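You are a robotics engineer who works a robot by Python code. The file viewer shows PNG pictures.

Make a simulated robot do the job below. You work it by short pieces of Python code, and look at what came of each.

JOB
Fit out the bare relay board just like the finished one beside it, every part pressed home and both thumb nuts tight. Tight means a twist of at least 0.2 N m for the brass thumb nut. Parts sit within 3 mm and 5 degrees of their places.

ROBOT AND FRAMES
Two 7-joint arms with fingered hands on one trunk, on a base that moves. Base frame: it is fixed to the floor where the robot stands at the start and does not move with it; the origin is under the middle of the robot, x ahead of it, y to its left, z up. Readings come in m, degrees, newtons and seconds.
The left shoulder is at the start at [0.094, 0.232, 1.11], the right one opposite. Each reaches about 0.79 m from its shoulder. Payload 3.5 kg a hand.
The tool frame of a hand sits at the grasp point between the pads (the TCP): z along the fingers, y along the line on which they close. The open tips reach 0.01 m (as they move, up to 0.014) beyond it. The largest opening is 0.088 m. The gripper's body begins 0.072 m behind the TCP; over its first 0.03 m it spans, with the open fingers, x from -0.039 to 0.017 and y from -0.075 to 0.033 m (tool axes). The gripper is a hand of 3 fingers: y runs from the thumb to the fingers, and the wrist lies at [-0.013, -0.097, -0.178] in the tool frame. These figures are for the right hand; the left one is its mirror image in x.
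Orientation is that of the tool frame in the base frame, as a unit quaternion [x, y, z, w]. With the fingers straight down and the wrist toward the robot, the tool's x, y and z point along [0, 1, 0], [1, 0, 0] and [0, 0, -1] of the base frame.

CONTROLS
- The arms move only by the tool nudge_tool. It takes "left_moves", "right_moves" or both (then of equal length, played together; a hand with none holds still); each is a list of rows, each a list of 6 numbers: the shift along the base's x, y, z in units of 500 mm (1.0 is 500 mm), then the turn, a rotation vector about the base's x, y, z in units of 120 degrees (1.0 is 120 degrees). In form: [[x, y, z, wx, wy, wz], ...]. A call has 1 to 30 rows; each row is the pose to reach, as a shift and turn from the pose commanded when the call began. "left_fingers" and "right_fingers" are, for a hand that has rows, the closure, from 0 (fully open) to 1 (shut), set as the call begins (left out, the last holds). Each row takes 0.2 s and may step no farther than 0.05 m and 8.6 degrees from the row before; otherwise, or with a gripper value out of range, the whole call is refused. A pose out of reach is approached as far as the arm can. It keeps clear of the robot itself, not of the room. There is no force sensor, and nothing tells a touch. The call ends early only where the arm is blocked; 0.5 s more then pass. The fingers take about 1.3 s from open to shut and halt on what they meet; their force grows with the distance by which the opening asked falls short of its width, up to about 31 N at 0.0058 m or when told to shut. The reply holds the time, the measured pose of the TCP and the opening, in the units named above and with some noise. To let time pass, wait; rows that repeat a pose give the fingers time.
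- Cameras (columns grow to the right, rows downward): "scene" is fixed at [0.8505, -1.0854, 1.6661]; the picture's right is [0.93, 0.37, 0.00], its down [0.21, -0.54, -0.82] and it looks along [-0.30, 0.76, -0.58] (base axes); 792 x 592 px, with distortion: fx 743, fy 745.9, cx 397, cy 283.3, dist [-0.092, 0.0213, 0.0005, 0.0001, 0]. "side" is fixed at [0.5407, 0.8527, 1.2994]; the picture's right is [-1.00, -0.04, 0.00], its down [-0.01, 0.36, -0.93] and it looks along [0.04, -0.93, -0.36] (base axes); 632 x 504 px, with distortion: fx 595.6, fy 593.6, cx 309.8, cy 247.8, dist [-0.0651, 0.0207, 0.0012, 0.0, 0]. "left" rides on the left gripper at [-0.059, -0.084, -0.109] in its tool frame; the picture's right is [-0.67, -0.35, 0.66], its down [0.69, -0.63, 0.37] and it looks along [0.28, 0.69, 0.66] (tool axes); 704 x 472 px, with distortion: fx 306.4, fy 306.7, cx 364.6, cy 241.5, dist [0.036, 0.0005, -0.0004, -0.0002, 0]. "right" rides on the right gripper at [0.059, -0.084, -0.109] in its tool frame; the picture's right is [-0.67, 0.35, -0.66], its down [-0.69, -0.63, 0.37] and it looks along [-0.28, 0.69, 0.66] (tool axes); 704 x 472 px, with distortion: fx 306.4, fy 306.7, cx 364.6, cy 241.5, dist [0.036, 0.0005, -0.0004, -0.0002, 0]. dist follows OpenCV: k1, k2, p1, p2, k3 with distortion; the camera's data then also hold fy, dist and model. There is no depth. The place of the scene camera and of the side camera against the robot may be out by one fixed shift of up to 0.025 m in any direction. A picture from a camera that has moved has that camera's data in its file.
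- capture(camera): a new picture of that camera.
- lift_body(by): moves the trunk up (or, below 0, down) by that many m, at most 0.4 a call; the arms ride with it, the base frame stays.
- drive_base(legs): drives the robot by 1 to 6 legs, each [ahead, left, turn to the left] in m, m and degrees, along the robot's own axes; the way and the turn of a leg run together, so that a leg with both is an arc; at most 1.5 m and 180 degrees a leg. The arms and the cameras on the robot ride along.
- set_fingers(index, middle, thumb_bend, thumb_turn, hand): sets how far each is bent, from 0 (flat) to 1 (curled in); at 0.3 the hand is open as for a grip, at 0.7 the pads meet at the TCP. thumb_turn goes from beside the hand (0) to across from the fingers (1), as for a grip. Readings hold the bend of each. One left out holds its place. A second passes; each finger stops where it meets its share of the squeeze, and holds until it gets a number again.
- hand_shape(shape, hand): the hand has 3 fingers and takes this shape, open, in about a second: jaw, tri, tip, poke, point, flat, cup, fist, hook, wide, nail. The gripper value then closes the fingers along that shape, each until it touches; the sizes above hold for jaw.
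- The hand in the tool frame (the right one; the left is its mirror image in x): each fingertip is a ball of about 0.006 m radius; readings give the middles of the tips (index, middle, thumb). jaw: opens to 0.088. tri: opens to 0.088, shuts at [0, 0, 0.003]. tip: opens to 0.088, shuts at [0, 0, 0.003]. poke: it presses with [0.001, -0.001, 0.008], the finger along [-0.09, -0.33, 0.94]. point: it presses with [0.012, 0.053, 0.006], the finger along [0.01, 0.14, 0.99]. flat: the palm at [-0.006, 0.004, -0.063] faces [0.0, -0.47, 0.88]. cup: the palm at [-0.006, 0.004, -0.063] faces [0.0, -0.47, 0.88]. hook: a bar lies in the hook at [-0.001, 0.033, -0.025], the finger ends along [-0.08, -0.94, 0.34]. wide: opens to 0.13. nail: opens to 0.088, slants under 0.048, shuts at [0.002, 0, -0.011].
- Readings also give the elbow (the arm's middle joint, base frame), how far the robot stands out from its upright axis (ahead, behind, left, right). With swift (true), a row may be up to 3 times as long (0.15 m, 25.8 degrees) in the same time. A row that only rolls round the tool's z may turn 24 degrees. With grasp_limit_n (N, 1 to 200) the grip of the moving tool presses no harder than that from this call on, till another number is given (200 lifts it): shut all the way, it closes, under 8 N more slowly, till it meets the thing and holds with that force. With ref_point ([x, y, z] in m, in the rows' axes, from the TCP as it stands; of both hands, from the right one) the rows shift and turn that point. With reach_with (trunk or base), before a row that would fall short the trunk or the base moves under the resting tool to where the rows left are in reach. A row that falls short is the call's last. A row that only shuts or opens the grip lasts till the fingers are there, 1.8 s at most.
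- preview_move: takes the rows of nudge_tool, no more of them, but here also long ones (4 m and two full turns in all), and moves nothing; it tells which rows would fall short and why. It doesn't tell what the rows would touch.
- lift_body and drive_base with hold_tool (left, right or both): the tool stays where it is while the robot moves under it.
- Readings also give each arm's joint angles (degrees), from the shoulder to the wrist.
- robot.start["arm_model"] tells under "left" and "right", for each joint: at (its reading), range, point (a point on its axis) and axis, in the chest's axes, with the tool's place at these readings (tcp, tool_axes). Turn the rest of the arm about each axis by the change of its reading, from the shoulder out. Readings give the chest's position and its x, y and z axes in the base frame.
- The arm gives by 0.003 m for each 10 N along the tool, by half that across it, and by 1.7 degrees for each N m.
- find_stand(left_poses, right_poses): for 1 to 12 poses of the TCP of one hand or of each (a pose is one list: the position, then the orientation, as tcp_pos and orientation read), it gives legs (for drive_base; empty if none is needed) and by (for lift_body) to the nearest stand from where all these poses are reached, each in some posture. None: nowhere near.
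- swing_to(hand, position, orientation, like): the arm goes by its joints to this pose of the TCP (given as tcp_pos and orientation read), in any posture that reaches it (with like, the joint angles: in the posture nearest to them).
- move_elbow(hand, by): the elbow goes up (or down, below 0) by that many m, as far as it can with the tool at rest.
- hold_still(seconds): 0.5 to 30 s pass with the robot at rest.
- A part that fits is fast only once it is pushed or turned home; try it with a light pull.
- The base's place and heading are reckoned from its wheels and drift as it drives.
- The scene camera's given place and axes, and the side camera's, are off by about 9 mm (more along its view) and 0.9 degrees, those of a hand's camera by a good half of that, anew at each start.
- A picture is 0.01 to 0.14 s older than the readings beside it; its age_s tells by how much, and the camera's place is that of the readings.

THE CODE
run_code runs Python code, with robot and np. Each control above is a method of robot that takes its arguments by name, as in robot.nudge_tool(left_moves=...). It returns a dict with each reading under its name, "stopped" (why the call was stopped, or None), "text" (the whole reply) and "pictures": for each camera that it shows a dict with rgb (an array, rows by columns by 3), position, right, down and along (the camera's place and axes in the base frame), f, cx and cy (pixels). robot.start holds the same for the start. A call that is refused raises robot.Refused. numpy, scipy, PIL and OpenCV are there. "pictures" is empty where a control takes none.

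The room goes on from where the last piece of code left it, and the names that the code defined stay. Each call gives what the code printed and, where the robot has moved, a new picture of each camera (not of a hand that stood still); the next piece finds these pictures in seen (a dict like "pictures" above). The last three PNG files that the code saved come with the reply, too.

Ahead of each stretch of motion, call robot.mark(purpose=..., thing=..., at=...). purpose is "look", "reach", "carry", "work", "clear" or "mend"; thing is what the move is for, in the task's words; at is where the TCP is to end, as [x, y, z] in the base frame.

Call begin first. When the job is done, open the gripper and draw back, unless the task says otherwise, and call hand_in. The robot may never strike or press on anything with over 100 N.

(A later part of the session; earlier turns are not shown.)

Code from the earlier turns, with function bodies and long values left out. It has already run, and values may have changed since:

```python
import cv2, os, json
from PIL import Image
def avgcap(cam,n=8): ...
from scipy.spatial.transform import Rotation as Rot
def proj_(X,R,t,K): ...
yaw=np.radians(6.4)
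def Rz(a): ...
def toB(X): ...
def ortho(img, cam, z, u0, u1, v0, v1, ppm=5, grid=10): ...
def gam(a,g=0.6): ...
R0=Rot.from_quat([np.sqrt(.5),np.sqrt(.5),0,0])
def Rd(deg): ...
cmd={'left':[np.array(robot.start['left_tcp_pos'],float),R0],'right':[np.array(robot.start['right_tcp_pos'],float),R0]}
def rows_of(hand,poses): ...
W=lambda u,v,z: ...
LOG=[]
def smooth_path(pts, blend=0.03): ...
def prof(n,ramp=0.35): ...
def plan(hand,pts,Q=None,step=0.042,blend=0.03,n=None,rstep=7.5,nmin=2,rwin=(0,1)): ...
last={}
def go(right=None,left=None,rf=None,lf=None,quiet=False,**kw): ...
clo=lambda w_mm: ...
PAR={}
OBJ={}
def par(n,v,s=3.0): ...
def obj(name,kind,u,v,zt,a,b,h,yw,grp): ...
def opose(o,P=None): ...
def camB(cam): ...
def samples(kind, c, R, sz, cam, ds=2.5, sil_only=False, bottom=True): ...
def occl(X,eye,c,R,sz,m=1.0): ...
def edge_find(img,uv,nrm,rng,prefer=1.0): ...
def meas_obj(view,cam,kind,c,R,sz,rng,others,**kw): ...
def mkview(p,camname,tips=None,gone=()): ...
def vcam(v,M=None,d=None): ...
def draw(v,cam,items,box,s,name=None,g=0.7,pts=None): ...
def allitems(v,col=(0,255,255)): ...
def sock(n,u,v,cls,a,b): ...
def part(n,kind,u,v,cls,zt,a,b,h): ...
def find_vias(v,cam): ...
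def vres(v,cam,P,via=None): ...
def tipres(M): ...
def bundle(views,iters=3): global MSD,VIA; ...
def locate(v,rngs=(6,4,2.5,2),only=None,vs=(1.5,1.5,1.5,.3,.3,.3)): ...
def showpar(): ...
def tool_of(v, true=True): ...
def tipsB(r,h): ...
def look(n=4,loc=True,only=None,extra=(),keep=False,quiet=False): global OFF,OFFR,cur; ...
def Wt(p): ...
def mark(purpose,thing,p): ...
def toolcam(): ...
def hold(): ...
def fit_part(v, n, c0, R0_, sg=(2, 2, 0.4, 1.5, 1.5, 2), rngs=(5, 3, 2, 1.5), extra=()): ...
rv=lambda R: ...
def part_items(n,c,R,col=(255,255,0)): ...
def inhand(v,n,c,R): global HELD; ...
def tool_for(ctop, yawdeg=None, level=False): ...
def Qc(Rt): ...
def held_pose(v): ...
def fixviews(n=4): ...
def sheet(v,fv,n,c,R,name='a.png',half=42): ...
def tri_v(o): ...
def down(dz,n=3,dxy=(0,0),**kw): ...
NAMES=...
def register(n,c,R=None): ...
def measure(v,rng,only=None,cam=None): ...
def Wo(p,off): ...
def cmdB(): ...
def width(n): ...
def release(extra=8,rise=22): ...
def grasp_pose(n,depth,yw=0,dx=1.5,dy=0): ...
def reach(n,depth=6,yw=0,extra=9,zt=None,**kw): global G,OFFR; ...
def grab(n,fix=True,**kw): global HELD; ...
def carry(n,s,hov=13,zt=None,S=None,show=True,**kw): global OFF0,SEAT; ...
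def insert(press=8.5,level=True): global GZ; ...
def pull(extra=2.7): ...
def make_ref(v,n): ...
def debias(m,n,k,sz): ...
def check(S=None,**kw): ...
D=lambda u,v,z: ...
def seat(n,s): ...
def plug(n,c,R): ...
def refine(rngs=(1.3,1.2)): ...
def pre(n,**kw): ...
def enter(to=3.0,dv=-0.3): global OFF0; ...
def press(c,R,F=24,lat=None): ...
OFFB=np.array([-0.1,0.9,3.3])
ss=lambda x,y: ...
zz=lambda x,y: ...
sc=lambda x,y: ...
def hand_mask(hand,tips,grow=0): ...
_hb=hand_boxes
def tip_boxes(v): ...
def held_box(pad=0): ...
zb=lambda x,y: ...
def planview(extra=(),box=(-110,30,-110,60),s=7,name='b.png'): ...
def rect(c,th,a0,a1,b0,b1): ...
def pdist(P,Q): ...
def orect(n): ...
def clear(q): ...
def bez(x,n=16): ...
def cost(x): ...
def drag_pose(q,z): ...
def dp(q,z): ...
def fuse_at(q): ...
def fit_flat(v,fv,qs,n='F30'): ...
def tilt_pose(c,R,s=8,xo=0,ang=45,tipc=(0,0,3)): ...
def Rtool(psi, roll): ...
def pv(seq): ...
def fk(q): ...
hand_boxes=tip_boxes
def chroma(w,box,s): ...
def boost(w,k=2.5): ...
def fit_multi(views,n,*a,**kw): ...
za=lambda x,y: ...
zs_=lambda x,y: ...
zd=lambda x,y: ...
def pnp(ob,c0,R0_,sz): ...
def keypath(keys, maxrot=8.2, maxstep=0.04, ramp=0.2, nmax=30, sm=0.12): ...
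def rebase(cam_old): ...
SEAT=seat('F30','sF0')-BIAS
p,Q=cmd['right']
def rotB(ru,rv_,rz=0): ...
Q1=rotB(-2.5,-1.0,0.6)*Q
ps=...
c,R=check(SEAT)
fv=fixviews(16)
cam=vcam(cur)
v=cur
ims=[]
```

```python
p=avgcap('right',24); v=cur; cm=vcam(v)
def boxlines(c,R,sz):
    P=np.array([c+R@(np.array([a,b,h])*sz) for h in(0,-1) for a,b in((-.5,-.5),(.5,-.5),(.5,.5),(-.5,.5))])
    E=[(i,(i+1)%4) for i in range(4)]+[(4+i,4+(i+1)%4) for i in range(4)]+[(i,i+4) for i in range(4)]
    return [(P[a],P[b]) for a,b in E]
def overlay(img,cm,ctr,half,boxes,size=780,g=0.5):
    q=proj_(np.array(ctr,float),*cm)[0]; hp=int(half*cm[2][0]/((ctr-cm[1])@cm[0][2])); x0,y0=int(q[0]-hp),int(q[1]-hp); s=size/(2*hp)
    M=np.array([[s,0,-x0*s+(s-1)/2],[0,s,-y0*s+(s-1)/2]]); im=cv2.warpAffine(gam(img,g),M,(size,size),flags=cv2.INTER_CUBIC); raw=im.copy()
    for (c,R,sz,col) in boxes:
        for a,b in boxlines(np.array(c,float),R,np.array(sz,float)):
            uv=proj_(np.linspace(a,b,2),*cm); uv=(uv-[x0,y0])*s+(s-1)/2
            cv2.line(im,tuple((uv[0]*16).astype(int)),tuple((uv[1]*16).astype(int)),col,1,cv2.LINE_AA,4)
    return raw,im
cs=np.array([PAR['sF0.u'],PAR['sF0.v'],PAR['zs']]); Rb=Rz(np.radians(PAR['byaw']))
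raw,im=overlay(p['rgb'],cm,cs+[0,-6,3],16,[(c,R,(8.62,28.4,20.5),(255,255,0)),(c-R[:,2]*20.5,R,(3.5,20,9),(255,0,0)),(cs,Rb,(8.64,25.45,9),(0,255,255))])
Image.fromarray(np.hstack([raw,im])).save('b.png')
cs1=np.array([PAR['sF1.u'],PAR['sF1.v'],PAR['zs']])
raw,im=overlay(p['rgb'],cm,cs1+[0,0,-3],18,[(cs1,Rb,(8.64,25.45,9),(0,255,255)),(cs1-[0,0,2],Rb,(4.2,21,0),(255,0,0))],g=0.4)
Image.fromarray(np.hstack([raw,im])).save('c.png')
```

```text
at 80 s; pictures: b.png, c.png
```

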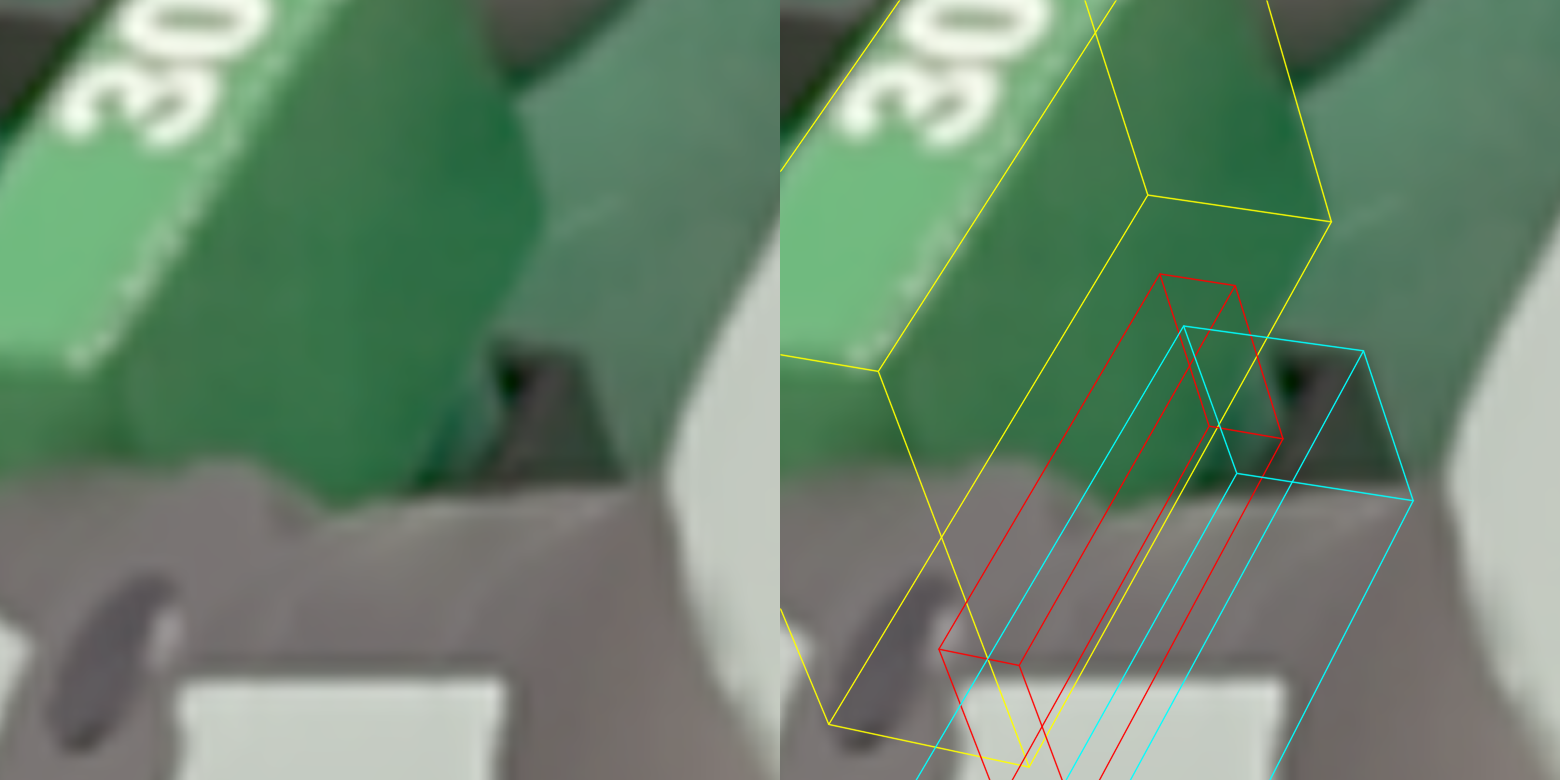

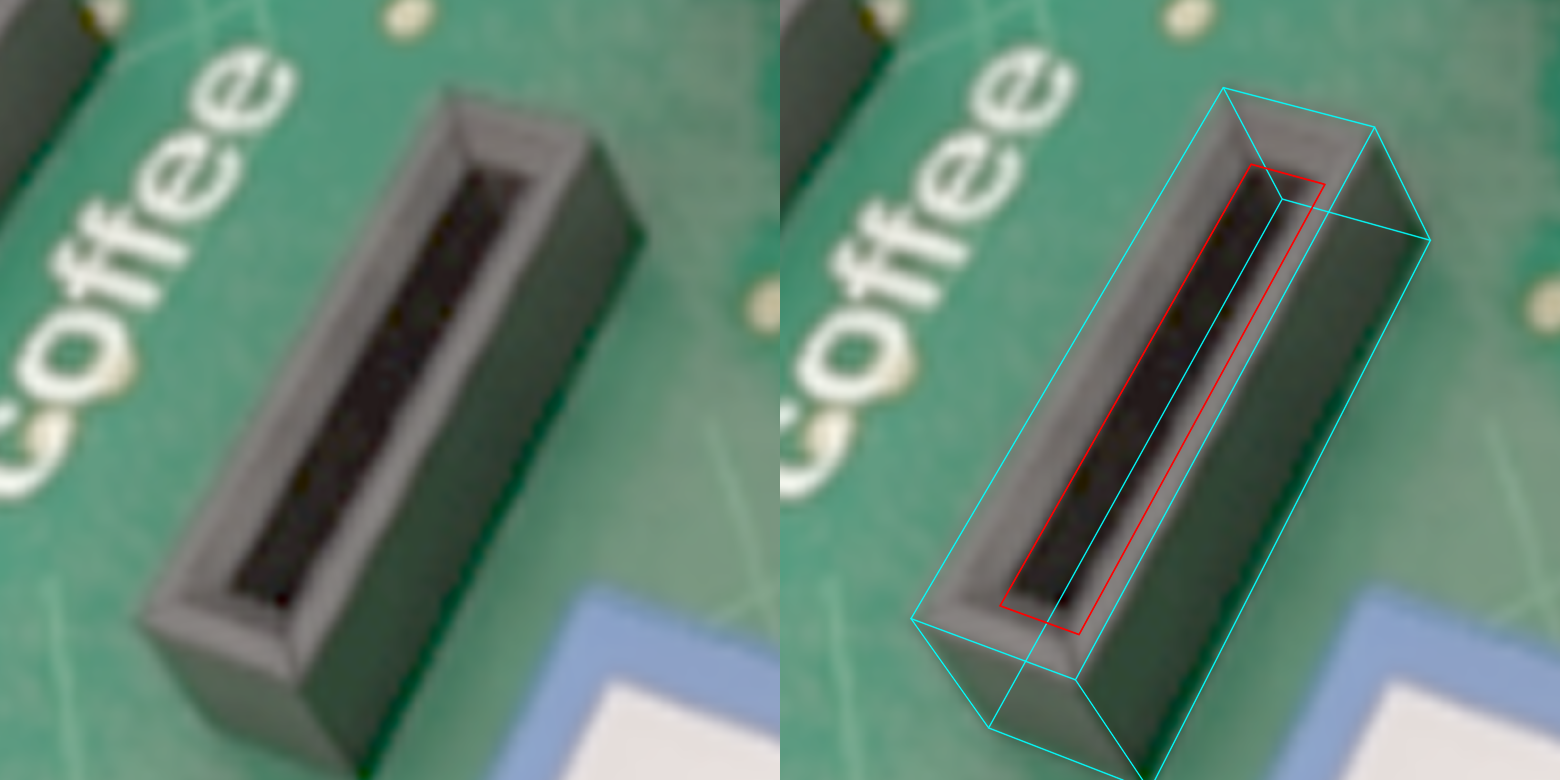

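```python
for L in LOG[::4]:
    r=L['r']; print(round(r['time_s'],1),np.round(toB(L['cmd'][0])[0]*1000),np.round((Rz(yaw).T@L['cmd'][1].as_matrix())[:,1:].T,2).tolist(),r['right_joint angles'],r['right_elbow'],r['chest position'],r["right joints allow a turn about the tool's z of"])
for j in robot.start['arm_model']['right']['joints'] if 'joints' in robot.start['arm_model']['right'] else [robot.start['arm_model']['right']]: print(j)
```

```text
4.1 [ -51. -270.  955.] [[1.0, 0.0, 0.0], [0.0, 0.0, -1.0]] [51.6, 79.5, -25.2, 117.4, 93.2, -89.5, 68.1] [0.2182, -0.5107, 1.0723] [0.0343, 0.0002, 1.0957] [70.0, -100.0]
9.5 [ -58. -274.  904.] [[1.0, 0.0, 0.0], [0.0, 0.0, -1.0]] [43.3, 77.9, -24.7, 118.9, 84.6, -83.3, 66.5] [0.2034, -0.5098, 1.0459] [0.035, 0.0008, 1.0947] [70.0, -110.0]
15.1 [-54. -71. 891.] [[1.0, 0.03, 0.03], [0.03, -0.03, -1.0]] [69.7, 50.5, -51.7, 123.8, 78.3, -112.1, 105.2] [0.3332, -0.3984, 1.0172] [0.0327, 0.0006, 1.0958] [40.0, -150.0]
23.0 [ -58. -359.  884.] [[1.0, 0.01, 0.0], [-0.0, 0.0, -1.0]] [31.5, 83.3, -17.5, 108.2, 87.8, -68.6, 45.5] [0.1693, -0.528, 1.0569] [0.0352, 0.0001, 1.0944] [80.0, -110.0]
31.9 [-69.  67. 906.] [[1.0, 0.03, 0.04], [0.03, 0.09, -1.0]] [83.1, 32.0, -62.2, 117.0, 80.4, -117.2, 125.2] [0.3831, -0.2886, 1.0324] [0.036, 0.0012, 1.0953] [30.0, -170.0]
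35.9 [-69.  66. 898.] [[1.0, 0.03, 0.04], [0.03, 0.09, -1.0]] [81.9, 31.9, -62.8, 116.9, 78.6, -116.2, 124.7] [0.3796, -0.2931, 1.0248] [0.0349, 0.0024, 1.0943] [30.0, -170.0]
47.8 [-38.  -4. 916.] [[1.0, -0.05, -0.0], [-0.0, 0.0, -1.0]] [83.2, 41.0, -60.1, 114.7, 85.3, -116.0, 118.5] [0.3761, -0.3338, 1.0537] [0.0361, 0.0011, 1.095] [80.0, -150.0]
56.1 [-80. -39. 904.] [[0.83, 0.56, -0.0], [-0.0, 0.0, -1.0]] [70.7, 55.8, -51.6, 124.4, 83.8, -85.4, 65.2] [0.3226, -0.4196, 1.0363] [0.0361, 0.0002, 1.0955] [70.0, -120.0]
63.2 [-77. -30. 902.] [[0.83, 0.55, -0.0], [0.39, -0.59, -0.71]] [88.6, 39.2, -78.8, 128.5, 75.0, -132.1, 94.7] [0.3807, -0.3207, 1.0668] [0.0355, 0.0006, 1.095] [20.0, -150.0]
67.9 [-77. -29. 902.] [[0.83, 0.55, -0.0], [0.25, -0.37, -0.89]] [84.3, 46.8, -69.2, 128.7, 74.7, -111.0, 84.5] [0.3685, -0.3602, 1.0664] [0.0355, 0.0006, 1.095] [50.0, -150.0]
76.3 [-40.  -4. 899.] [[0.02, -1.0, 0.01], [0.86, 0.01, -0.5]] [35.7, -8.5, -40.2, 108.2, -11.7, -134.4, 173.4] [0.2036, -0.1606, 0.8229] [0.033, 0.0008, 1.0961] [0.0, -240.0]
{'at': [60.14, 146.64, -30.74, 105.2, 161.21, -80.99, 24.71], 'range': [[-66.0, 170.0], [-23.0, 147.0], [-147.0, 147.0], [2.0, 144.0], [-164.0, 164.0], [-164.0, 164.0], [-172.0, 172.0]], 'point': [[0.0366, -0.1715, 0.0009], [0.0538, -0.2359, 0.0106], [0.0039, -0.294, 0.0585], [-0.0905, -0.4339, 0.1881], [-0.019, -0.4505, 0.2499], [0.1534, -0.4454, 0.3397], [0.1949, -0.4454, 0.3037]], 'axis': [[-0.0011, -0.9549, 0.2968], [-0.4955, -0.2573, -0.8296], [-0.5528, -0.6433, 0.5297], [-0.3226, 0.7513, 0.5758], [0.8864, 0.0264, 0.4621], [0.6152, -0.7866, -0.0528], [0.756, -0.0007, -0.6546]], 'slides': [False, False, False, False, False, False, False], 'tcp': [0.2854, -0.4329, 0.1862], 'tool_axes': [[-0.0002, 1.0, -0.0013], [0.9778, 0.0004, 0.2098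], [0.2098, -0.0012, -0.9778]]}
at 80 s; pictures: none, as the robot has not moved
```

```python
Rup=Rz(np.radians(90+PAR['byaw']))@R0.as_matrix()
OFFR=np.array([-0.1,0,-0.2])
p=cmdB(); Q=cmd['right'][1]
Rcur=Rz(yaw).T@Q.as_matrix()
def lean_u(a): return Rot.from_rotvec([0,np.radians(a),0]).as_matrix()
Rv=lambda psi: Rz(np.radians(psi))@R0.as_matrix()
keys=[(W(*(p+[-2,0,12])),Q),(W(*(p+[-4,0,40])),Qc(lean_u(-48)@Rv(-75))),(W(-42,-4,960),Qc(lean_u(-15)@Rv(-20))),(W(-40,-4,962),Qc(Rv(30))),(W(-38,-4,945),Qc(Rv(80))),(Wo([-37,-4,932],OFFB),Qc(Rup))]
ps=keypath(keys,maxrot=8.4,ramp=0.1); print(len(ps))
al=Rot.from_quat([Q.as_quat()]+[q.as_quat() for _,q in ps]); print(np.round(np.degrees((al[1:]*al[:-1].inv()).magnitude()),1))
print(np.round(Rcur,2),np.round(lean_u(-59)@Rv(-90),2))
print(robot.preview_move(right_moves=rows_of('right',ps))['text'][:900])
```

```text
26
[0.8 2.7 5.9 7.7 8.1 8.3 8.3 8.3 8.3 8.3 8.3 8.1 8.2 8.3 8.3 8.3 8.3 8.3 8.3 8.3 8.3 8.3 8.3 8.2 6.5 2.4]
[[ 0.49  0.03  0.87]
 [ 0.06 -1.   -0.01]
 [ 0.87  0.06 -0.49]] [[ 0.52  0.    0.86]
 [ 0.   -1.    0.  ]
 [ 0.86  0.   -0.52]]
every row is in reach
right fingertips at the last pose, as now bent (base frame): [[0.508, -0.015, 0.927], [0.518, -0.034, 0.981], [0.511, -0.051, 0.929]]
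at 80 s; pictures: scene, side
```

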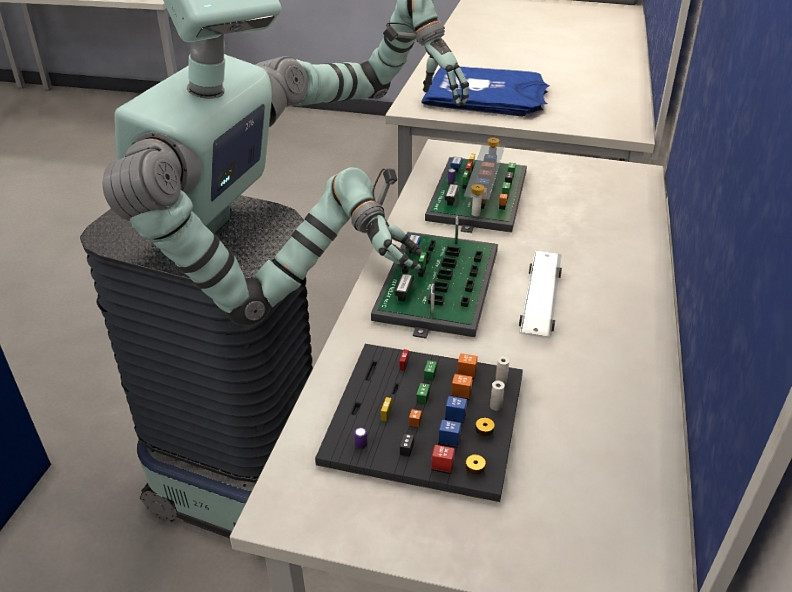

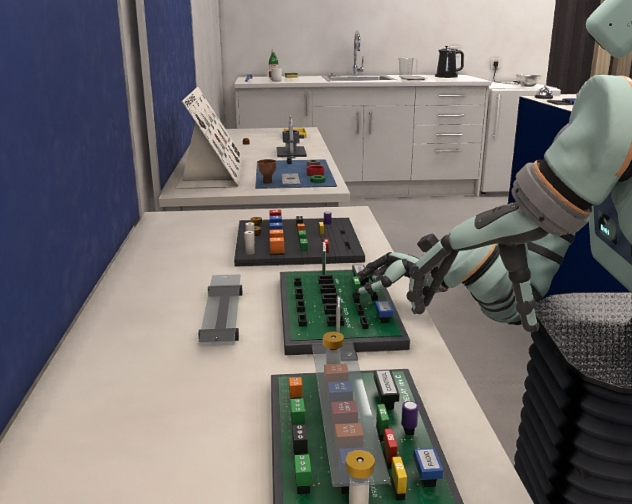

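```python
mark('mend',NAMES['F30'],[-37,-4,932])
p,Q=cmd['right']
go(right=[(p+D(0.5,-0.2,1.6),Q)]*2,rf=clo(38))
v=look(extra=[held_box()],quiet=True); fv=fixviews()
c,R,cnt,e=fit_multi([v]+fv,'F30',c,R,hb=hand_boxes(v),sg=(2,2,1,5,5,3),rngs=(4,2.5,1.5))
print(np.round(c-SEAT,1),np.round(rv(R),1),cnt,e,np.round(plug('F30',c,R)[:2]-SEAT[:2],2),last['right_fingertips'])
sheet(v,fv,'F30',c,R)
```

```text
t=80.8 stop None cmdB [-41.5  -4.2 903.2] err [-0.3  1.6  1.9] rot [-0.1  -0.02 -0.26] w 0.0332
[ 1.3 -1.7  6.2] [ 5.3  2.1 -2.5] {'right': 97, 'scene': 19, 'side': 22} 0.19 [0.24 1.15] [[0.0005, 0.0233, 0.0036], [-0.0068, -0.0021, -0.0491], [0.0019, -0.0221, 0.0023]]
at 81 s; pictures: scene, right, side, a.png
```

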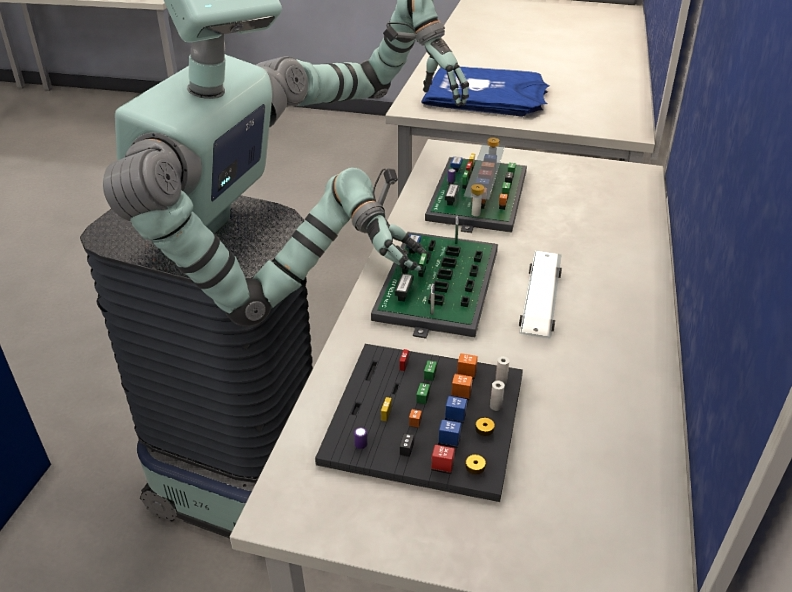

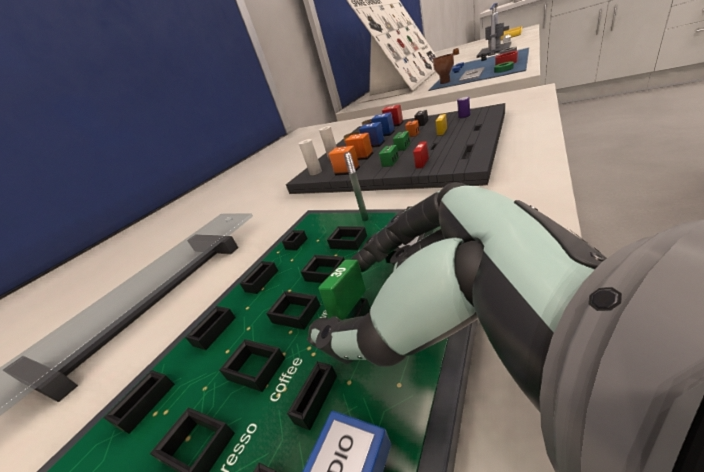

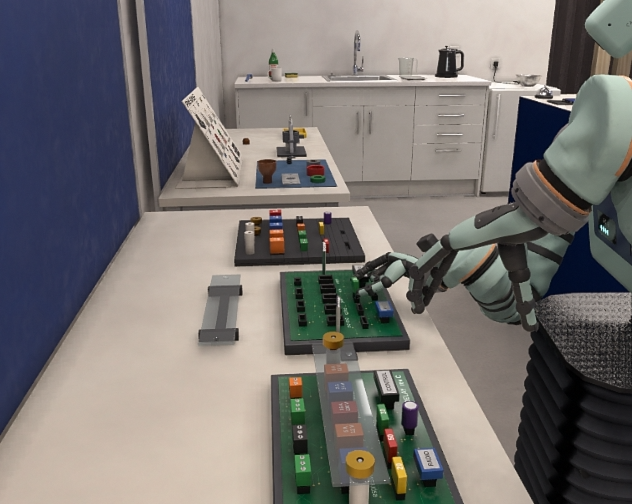

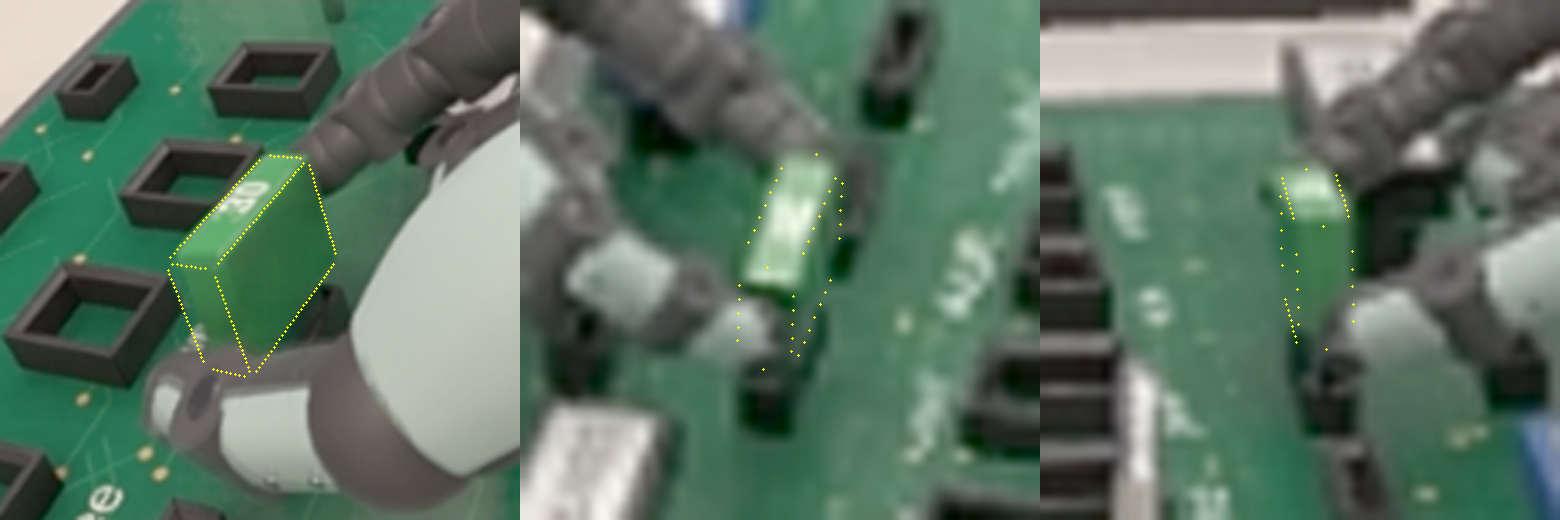

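```python
v=look(n=16,extra=[held_box()],quiet=True); fv=fixviews(16)
for it in range(3):
    c,R,cnt,e=fit_multi([v]+fv,'F30',c,R,hb=hand_boxes(v),sg=(3,3,2,8,8,5),rngs=(2.5,1.5,1.2))
    print(np.round(c-SEAT,1),np.round(rv(R),1),cnt,e,np.round(plug('F30',c,R)-SEAT+[0,0,29.9],2))
ims=[]
for w in [v]+fv:
    raw,im=overlay(w['rgb'],vcam(w),SEAT-[0,0,8],26,[(c,R,(8.62,28.4,20.5),(255,255,0)),(c-R[:,2]*20.5,R,(3.5,20,9),(255,0,0)),(cs,Rb,(8.64,25.45,9),(0,255,255))],size=600)
    ims.append(np.vstack([raw,im]))
Image.fromarray(np.hstack(ims)).save('b.png')
```

```text
[ 1.3 -1.9  6.2] [ 6.   2.1 -3.3] {'right': 86, 'scene': 18, 'side': 23} 0.2 [0.24 1.27 6.39]
[ 1.3 -1.9  6.2] [ 6.   2.1 -3.3] {'right': 86, 'scene': 17, 'side': 23} 0.2 [0.24 1.27 6.4 ]
[ 1.3 -1.9  6.2] [ 6.   2.1 -3.3] {'right': 86, 'scene': 17, 'side': 23} 0.2 [0.24 1.27 6.4 ]
at 81 s; pictures: b.png
```

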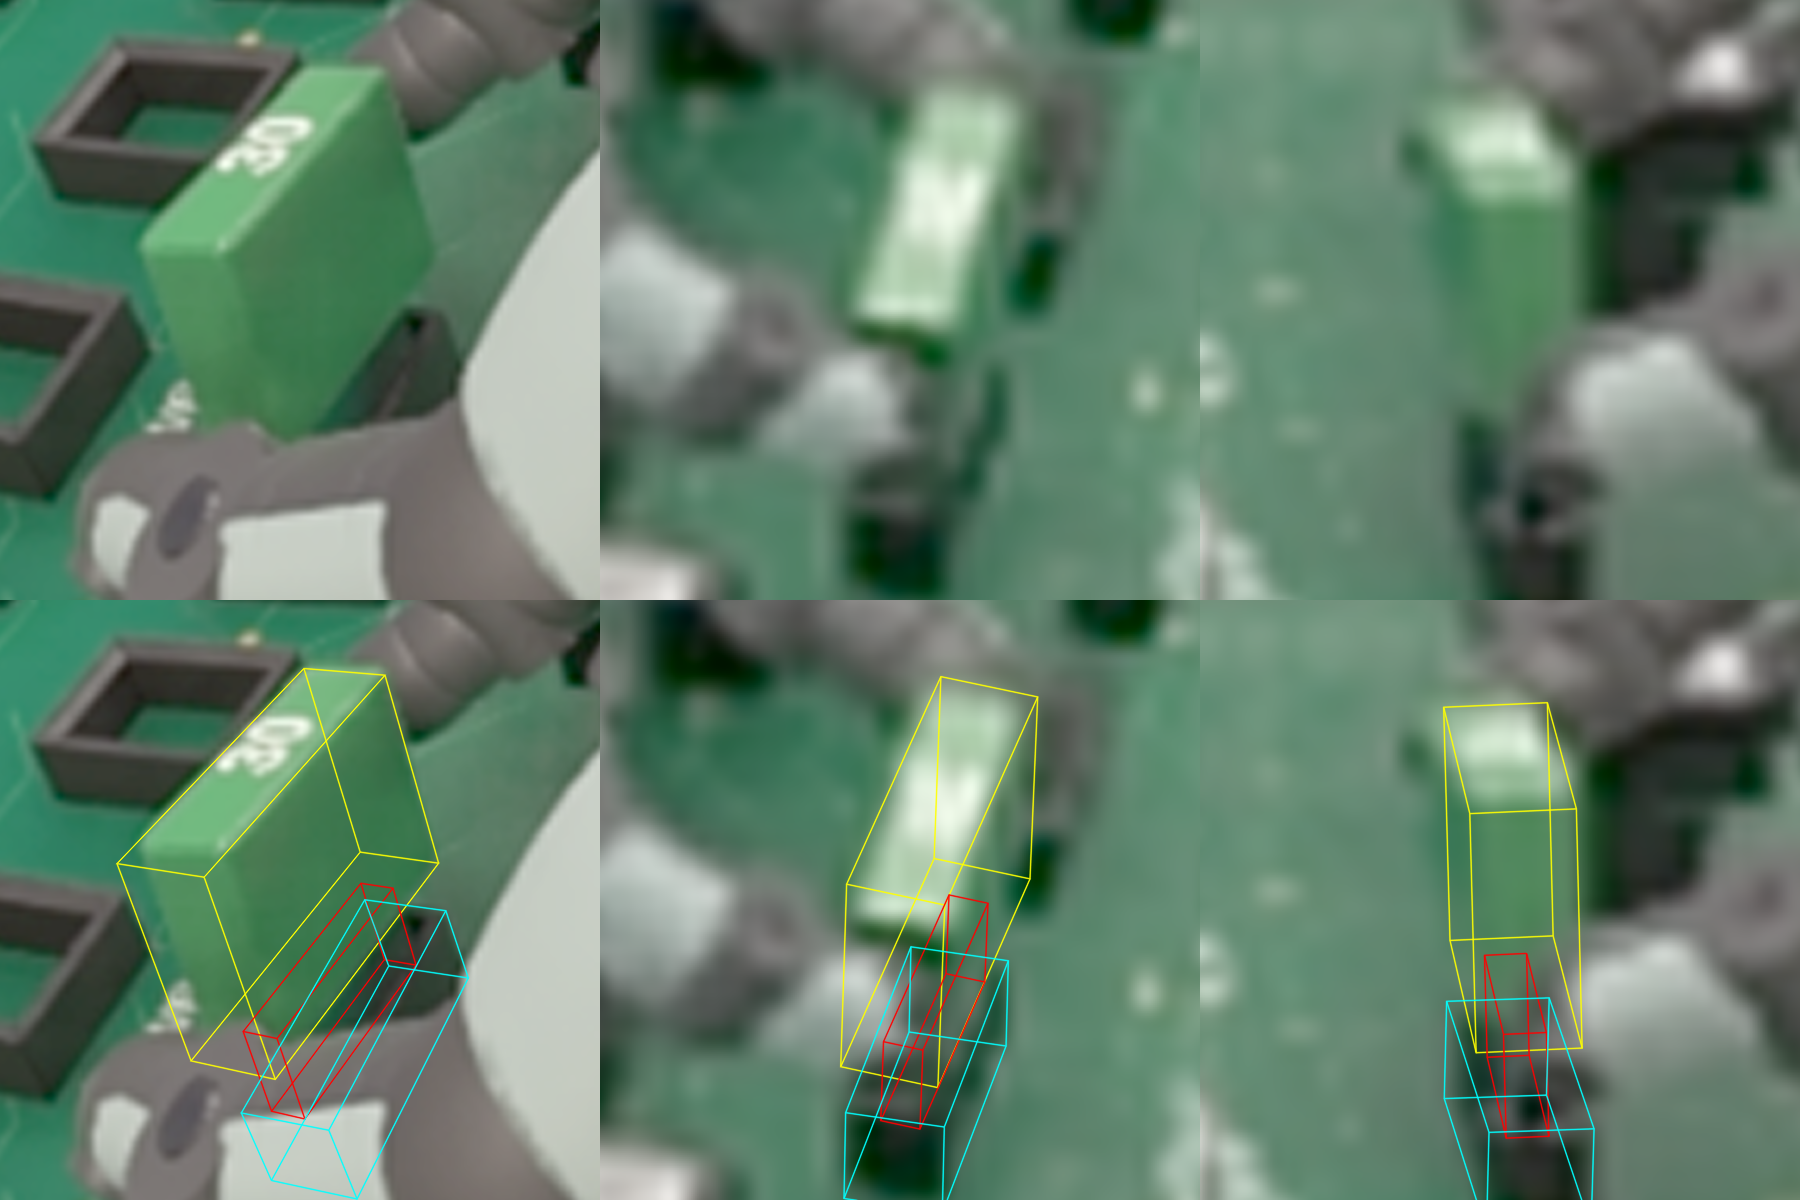

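```python
for du,dv,dz,ru in [(0.5,-4.5,5.5,11),(0,-6,5,14),(0.5,-3.5,6,9)]:
    c1=SEAT+[du,dv,dz]; R1=Rot.from_rotvec(np.radians([ru,1,0])).as_matrix()
    for it in range(2): c1,R1,cnt,e=fit_multi([v]+fv,'F30',c1,R1,hb=hand_boxes(v),sg=(3,3,2,8,8,5),rngs=(2.5,1.5,1.2))
    print(np.round(c1-SEAT,1),np.round(rv(R1),1),cnt,e,np.round(plug('F30',c1,R1)-SEAT+[0,0,29.9],2))
    if ru==11: c,R=c1,R1
ims=[]
for w in [v]+fv:
    raw,im=overlay(w['rgb'],vcam(w),SEAT-[0,0,8],26,[(c,R,(8.62,28.4,20.5),(255,255,0)),(c-R[:,2]*20.5,R,(3.5,20,9),(255,0,0)),(cs,Rb,(8.64,25.45,9),(0,255,255))],size=600)
    ims.append(im)
Image.fromarray(np.hstack(ims)).save('b.png')
print('index centre',np.round(v['t']+v['Rt']@v['tips'][0],1),'thumb',np.round(v['t']+v['Rt']@v['tips'][2],1))
```

```text
[ 1.4 -4.3  5.7] [9.6 1.9 0.8] {'right': 108, 'scene': 17, 'side': 19} 0.14 [0.4  0.64 6.06]
[ 1.4 -4.3  5.6] [9.6 1.9 0.8] {'right': 108, 'scene': 18, 'side': 19} 0.15 [0.41 0.64 6.06]
[ 1.4 -4.3  5.6] [9.6 1.9 0.8] {'right': 108, 'scene': 18, 'side': 19} 0.14 [0.41 0.64 6.06]
index centre [-37.8 -25.6 906.2] thumb [-39.3  19.8 905.5]
at 81 s; pictures: b.png
```

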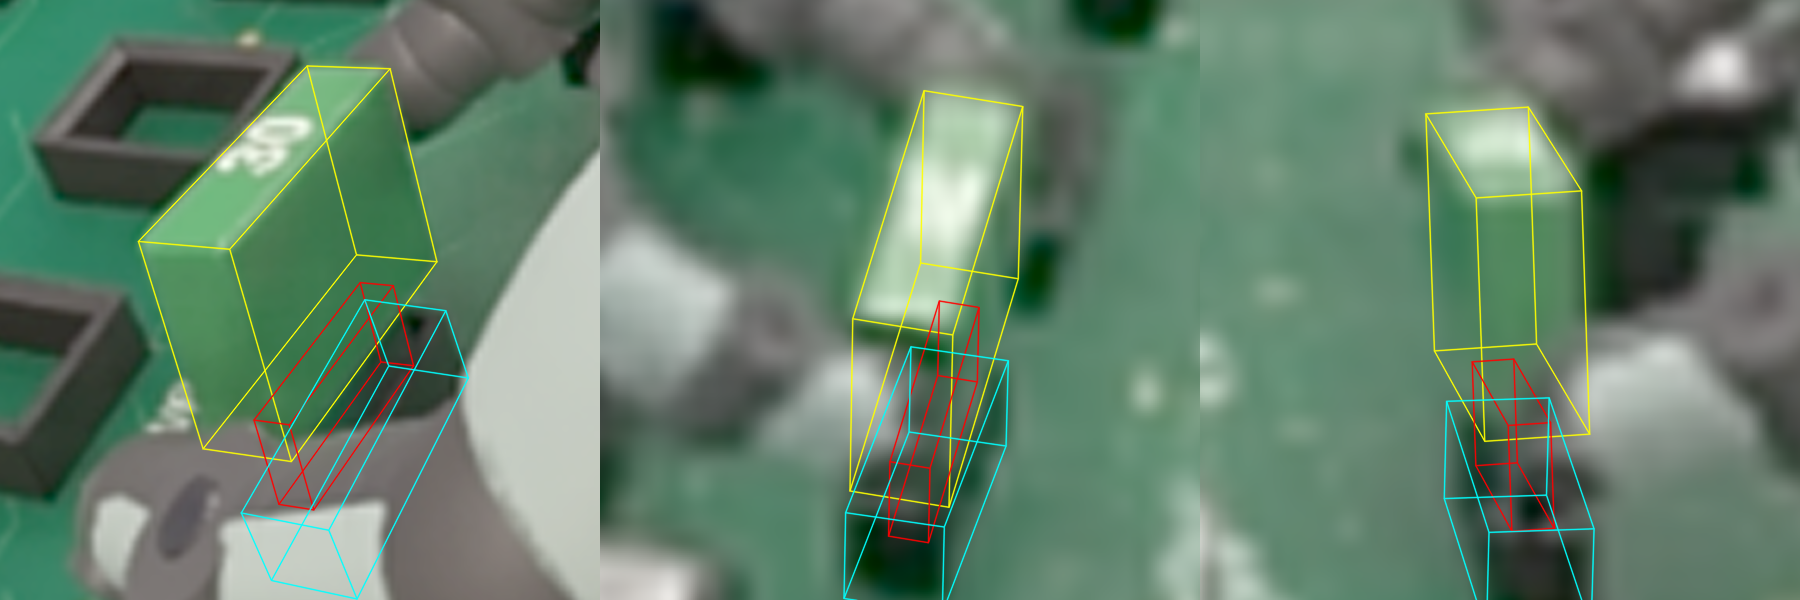

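```python
hand_boxes=_hb
cF,RF=c.copy(),R.copy()
OFFR=np.array([-0.1,0,-0.2]); p=cmdB(); Q=cmd['right'][1]
mark('mend',NAMES['F30'],[-37,-4,932])
keys=[(W(*(p+[-8,-1.5,6])),Q),(W(*(p+[-14,-1,36])),Qc(lean_u(-50)@Rv(-80))),(W(-46,-4,958),Qc(lean_u(-15)@Rv(-20))),(W(-40,-4,960),Qc(Rv(30))),(W(-38,-4,945),Qc(Rv(80))),(Wo([-37,-4,932],OFFB),Qc(Rup))]
ps=[(W(*(p+[0,-0.5,0])),Q)]+keypath(keys,maxrot=8.4,ramp=0.1); print(len(ps))
print(robot.preview_move(right_moves=rows_of('right',ps))['text'][:60])
go(right=ps,rf=clo(50))
print(last['right_joint angles'],last['right_elbow'],last["right joints allow a turn about the tool's z of"])
```

```text
27
every row is in reach
right fingertips at the last pose, as 
t=87.3 stop None cmdB [-36.9  -4.9 928.7] err [-1.3  3.   2. ] rot [ 0.14  0.22 -0.03] w 0.0485
[63.7, 15.3, -11.0, 90.7, 121.1, -139.8, 12.6] [0.3454, -0.2537, 0.9305] [90.0, -50.0]
at 87 s; pictures: scene, right, side
```

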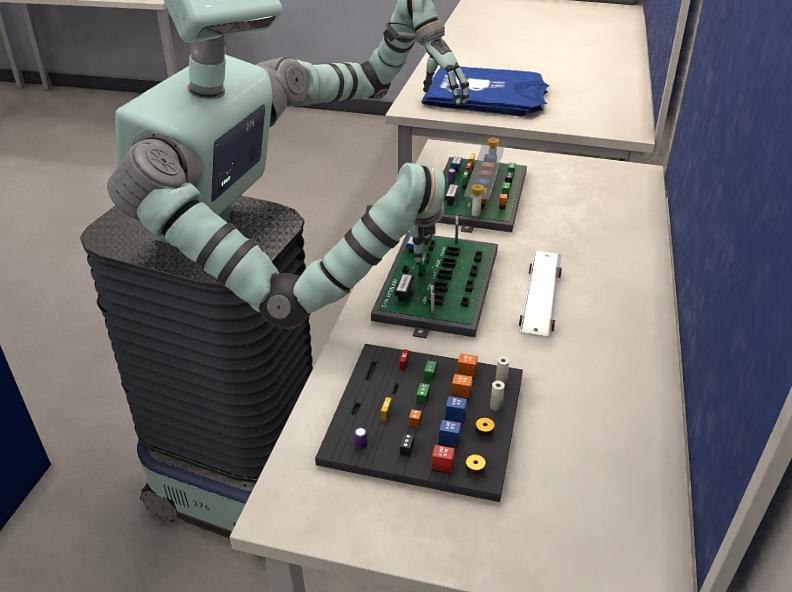

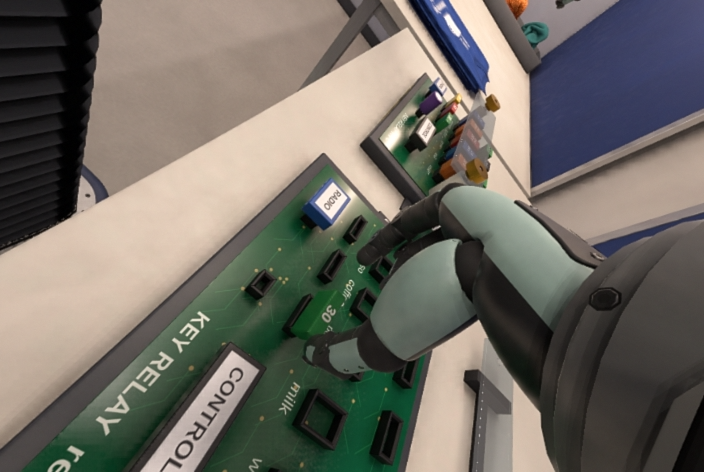

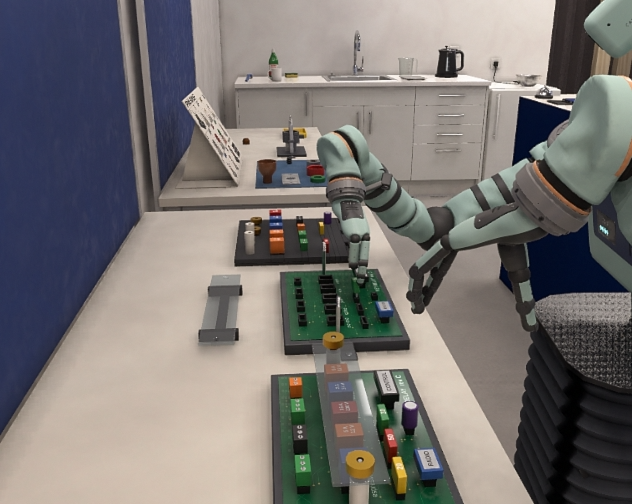

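```python
v=look(n=8,extra=[(cF,RF,np.array([16,40,30.]))],keep=True); fv=fixviews(8)
best=None
for ru in(-10,0,10,20):
  for rv_ in(-6,0,6):
    R1=Rot.from_rotvec(np.radians([ru,rv_,0])).as_matrix(); c1=SEAT+[0.3,0.4,6-29.9]+R1[:,2]*29.9
    try:
        for it in range(2): c1,R1,cnt,e=fit_multi([v]+fv,'F30',c1,R1,hb=hand_boxes(v),sg=(3,3,2,6,6,3),rngs=(2.5,1.5,1.2))
    except Exception as ex: print(ex); continue
    print(ru,rv_,np.round(c1-SEAT,1),np.round(rv(R1),1),cnt,e,np.round(plug('F30',c1,R1)-SEAT+[0,0,29.9],2))
    sc=sum(cnt.values())/(e+0.1)
    if best is None or sc>best[0]: best=(sc,c1,R1)
_,c,R=best
def fuse_sheet(v,fv,c,R,cs,half=26):
    ims=[]
    for w in [v]+fv:
        raw,im=overlay(w['rgb'],vcam(w),c-[0,0,14],half,[(c,R,(8.62,28.4,20.5),(255,255,0)),(c-R[:,2]*20.5,R,(3.5,20,9),(255,0,0)),(cs,Rb,(8.64,25.45,9),(0,255,255))],size=600)
        ims.append(np.vstack([raw,im]))
    Image.fromarray(np.hstack(ims)).save('b.png')
fuse_sheet(v,fv,c,R,cs)
```

```text
look (365, 0.22) tool [-36.8  -1.7 931.4] vis-nom [0.1 1.  0.4] off [0.1 3.2 2.7] [ 0.26 -0.21 -0.01] tcp-reading [-1.5 -0.1 -0.7]
-10 -6 [-5.1  4.9  5.3] [-18.4 -13.1  -5.3] {'right': 115, 'scene': 14, 'side': 15} 0.18 [ 1.13 -4.79  7.6 ]
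-10 0 [1.1 6.3 3.5] [-16.4   2.6  -2.9] {'right': 84, 'scene': 27, 'side': 31} 0.28 [-0.47 -2.06  4.68]
-10 6 [4.5 7.4 3.4] [-3.9  9.6 -3.6] {'right': 94, 'scene': 24, 'side': 18} 0.17 [-0.52  5.47  3.86]
0 -6 [-3.   2.4  6.2] [-12.1  -6.6  -4.7] {'right': 75, 'scene': 12, 'side': 21} 0.21 [ 0.12 -4.01  7.  ]
0 0 [ 1.4 -1.   7.1] [10.8  3.8  0.1] {'right': 100, 'scene': 27, 'side': 31} 0.2 [-0.54  4.62  7.71]
0 6 [4.4 3.1 3.2] [ 1.   9.4 -2.3] {'right': 92, 'scene': 25, 'side': 32} 0.21 [-0.45  3.76  3.61]
10 -6 [-3.3 -5.5  4.7] [10.9 -8.6  1.5] {'right': 78, 'scene': 12, 'side': 18} 0.2 [1.02 0.24 5.54]
10 0 [ 1.7 -6.2  5.4] [10.8  3.8  0.8] {'right': 130, 'scene': 32, 'side': 31} 0.21 [-0.3  -0.62  5.99]
10 6 [ 3.8 -4.4  3.6] [9.3 8.5 1. ] {'right': 125, 'scene': 30, 'side': 32} 0.2 [-0.65  0.34  4.27]
20 -6 [-3.5 -9.6  3.2] [ 17.9 -11.5  -1.7] {'right': 80, 'scene': 20, 'side': 20} 0.22 [ 2.48 -0.55  5.22]
20 0 [ 2.1 -9.2  3.8] [23.4  3.5  5.8] {'right': 100, 'scene': 30, 'side': 31} 0.21 [-0.32  2.6   6.25]
20 6 [ 3.8 -9.1  3.1] [23.6  9.3  4.1] {'right': 100, 'scene': 33, 'side': 26} 0.2 [-1.31  2.71  5.95]
at 87 s; pictures: b.png
```

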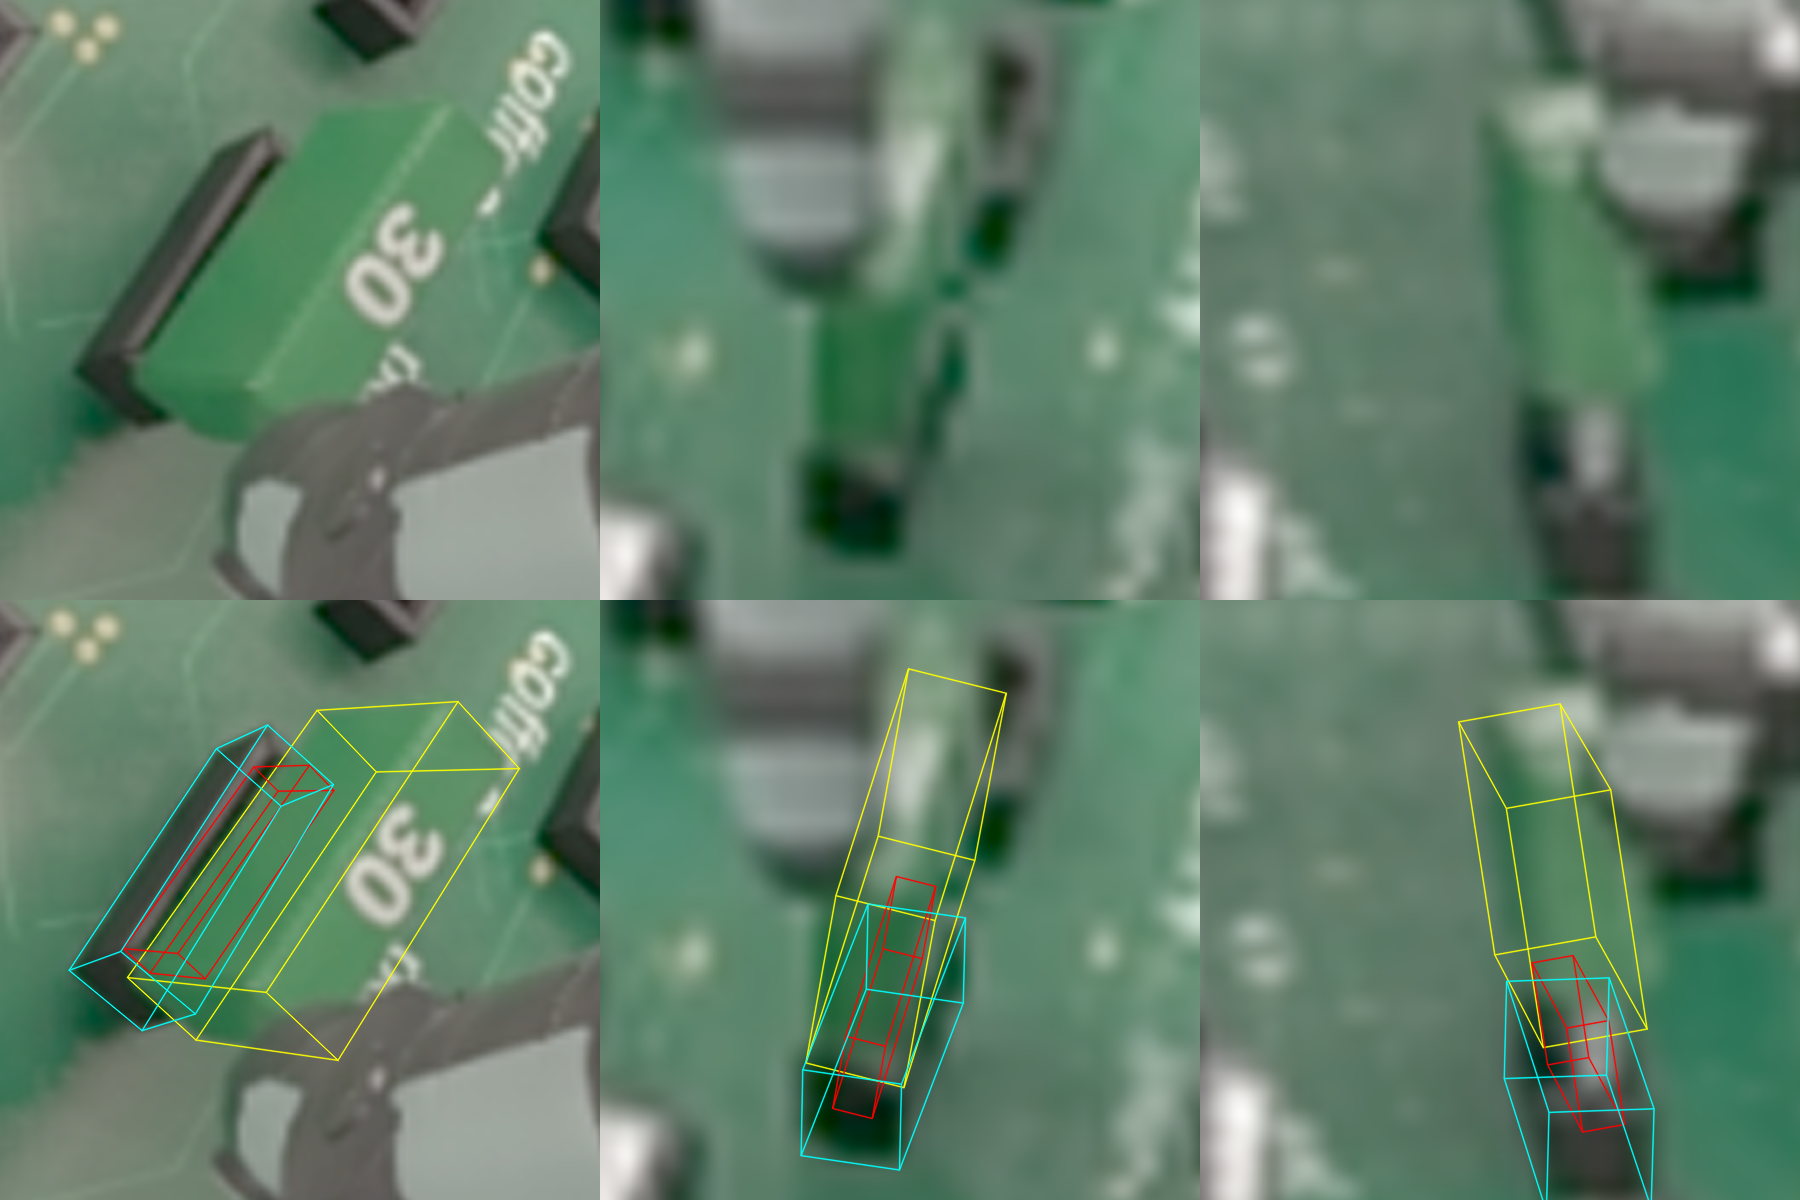

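```python
R=Rot.from_rotvec(np.radians([10.8,3.8,0.8])).as_matrix(); c=SEAT+[1.7,-6.2,5.4]
for it in range(2): c,R,cnt,e=fit_multi([v]+fv,'F30',c,R,hb=hand_boxes(v),sg=(3,3,2,6,6,3),rngs=(1.5,1.2))
print(np.round(c-SEAT,1),np.round(rv(R),1),cnt,e,np.round(plug('F30',c,R)-SEAT+[0,0,29.9],2))
fuse_sheet(v,fv,c,R,cs)
for k in('CTL@','RAD@','sCAP'): print(k,[np.round(x,1) for x in (opose(OBJ[k])[0],opose(OBJ[k])[2])])
print(last['right_fingertips'], [np.round(v['t']+v['Rt']@x,1) for x in v['tips']])
```

```text
[ 1.6 -6.3  5.7] [9.5 3.9 0.8] {'right': 124, 'scene': 33, 'side': 31} 0.17 [-0.45 -1.38  6.15]
CTL@ [array([-54.3, -72. , 904. ]), array([21.3, 53.8, 11. ])]
RAD@ [array([-70.6,  67.8, 904.7]), array([21.6, 33.5, 11. ])]
sCAP [array([-68.2,  -5.8, 889.6]), array([ 9.9, 12.8,  8.8])]
[[0.0, 0.0312, 0.0033], [-0.0063, -0.003, -0.0396], [-0.0004, -0.0314, 0.002]] [array([-37. ,  29.5, 928.3]), array([-30.6,  -4.9, 971. ]), array([-36.2, -33.1, 929.2])]
at 87 s; pictures: b.png
```

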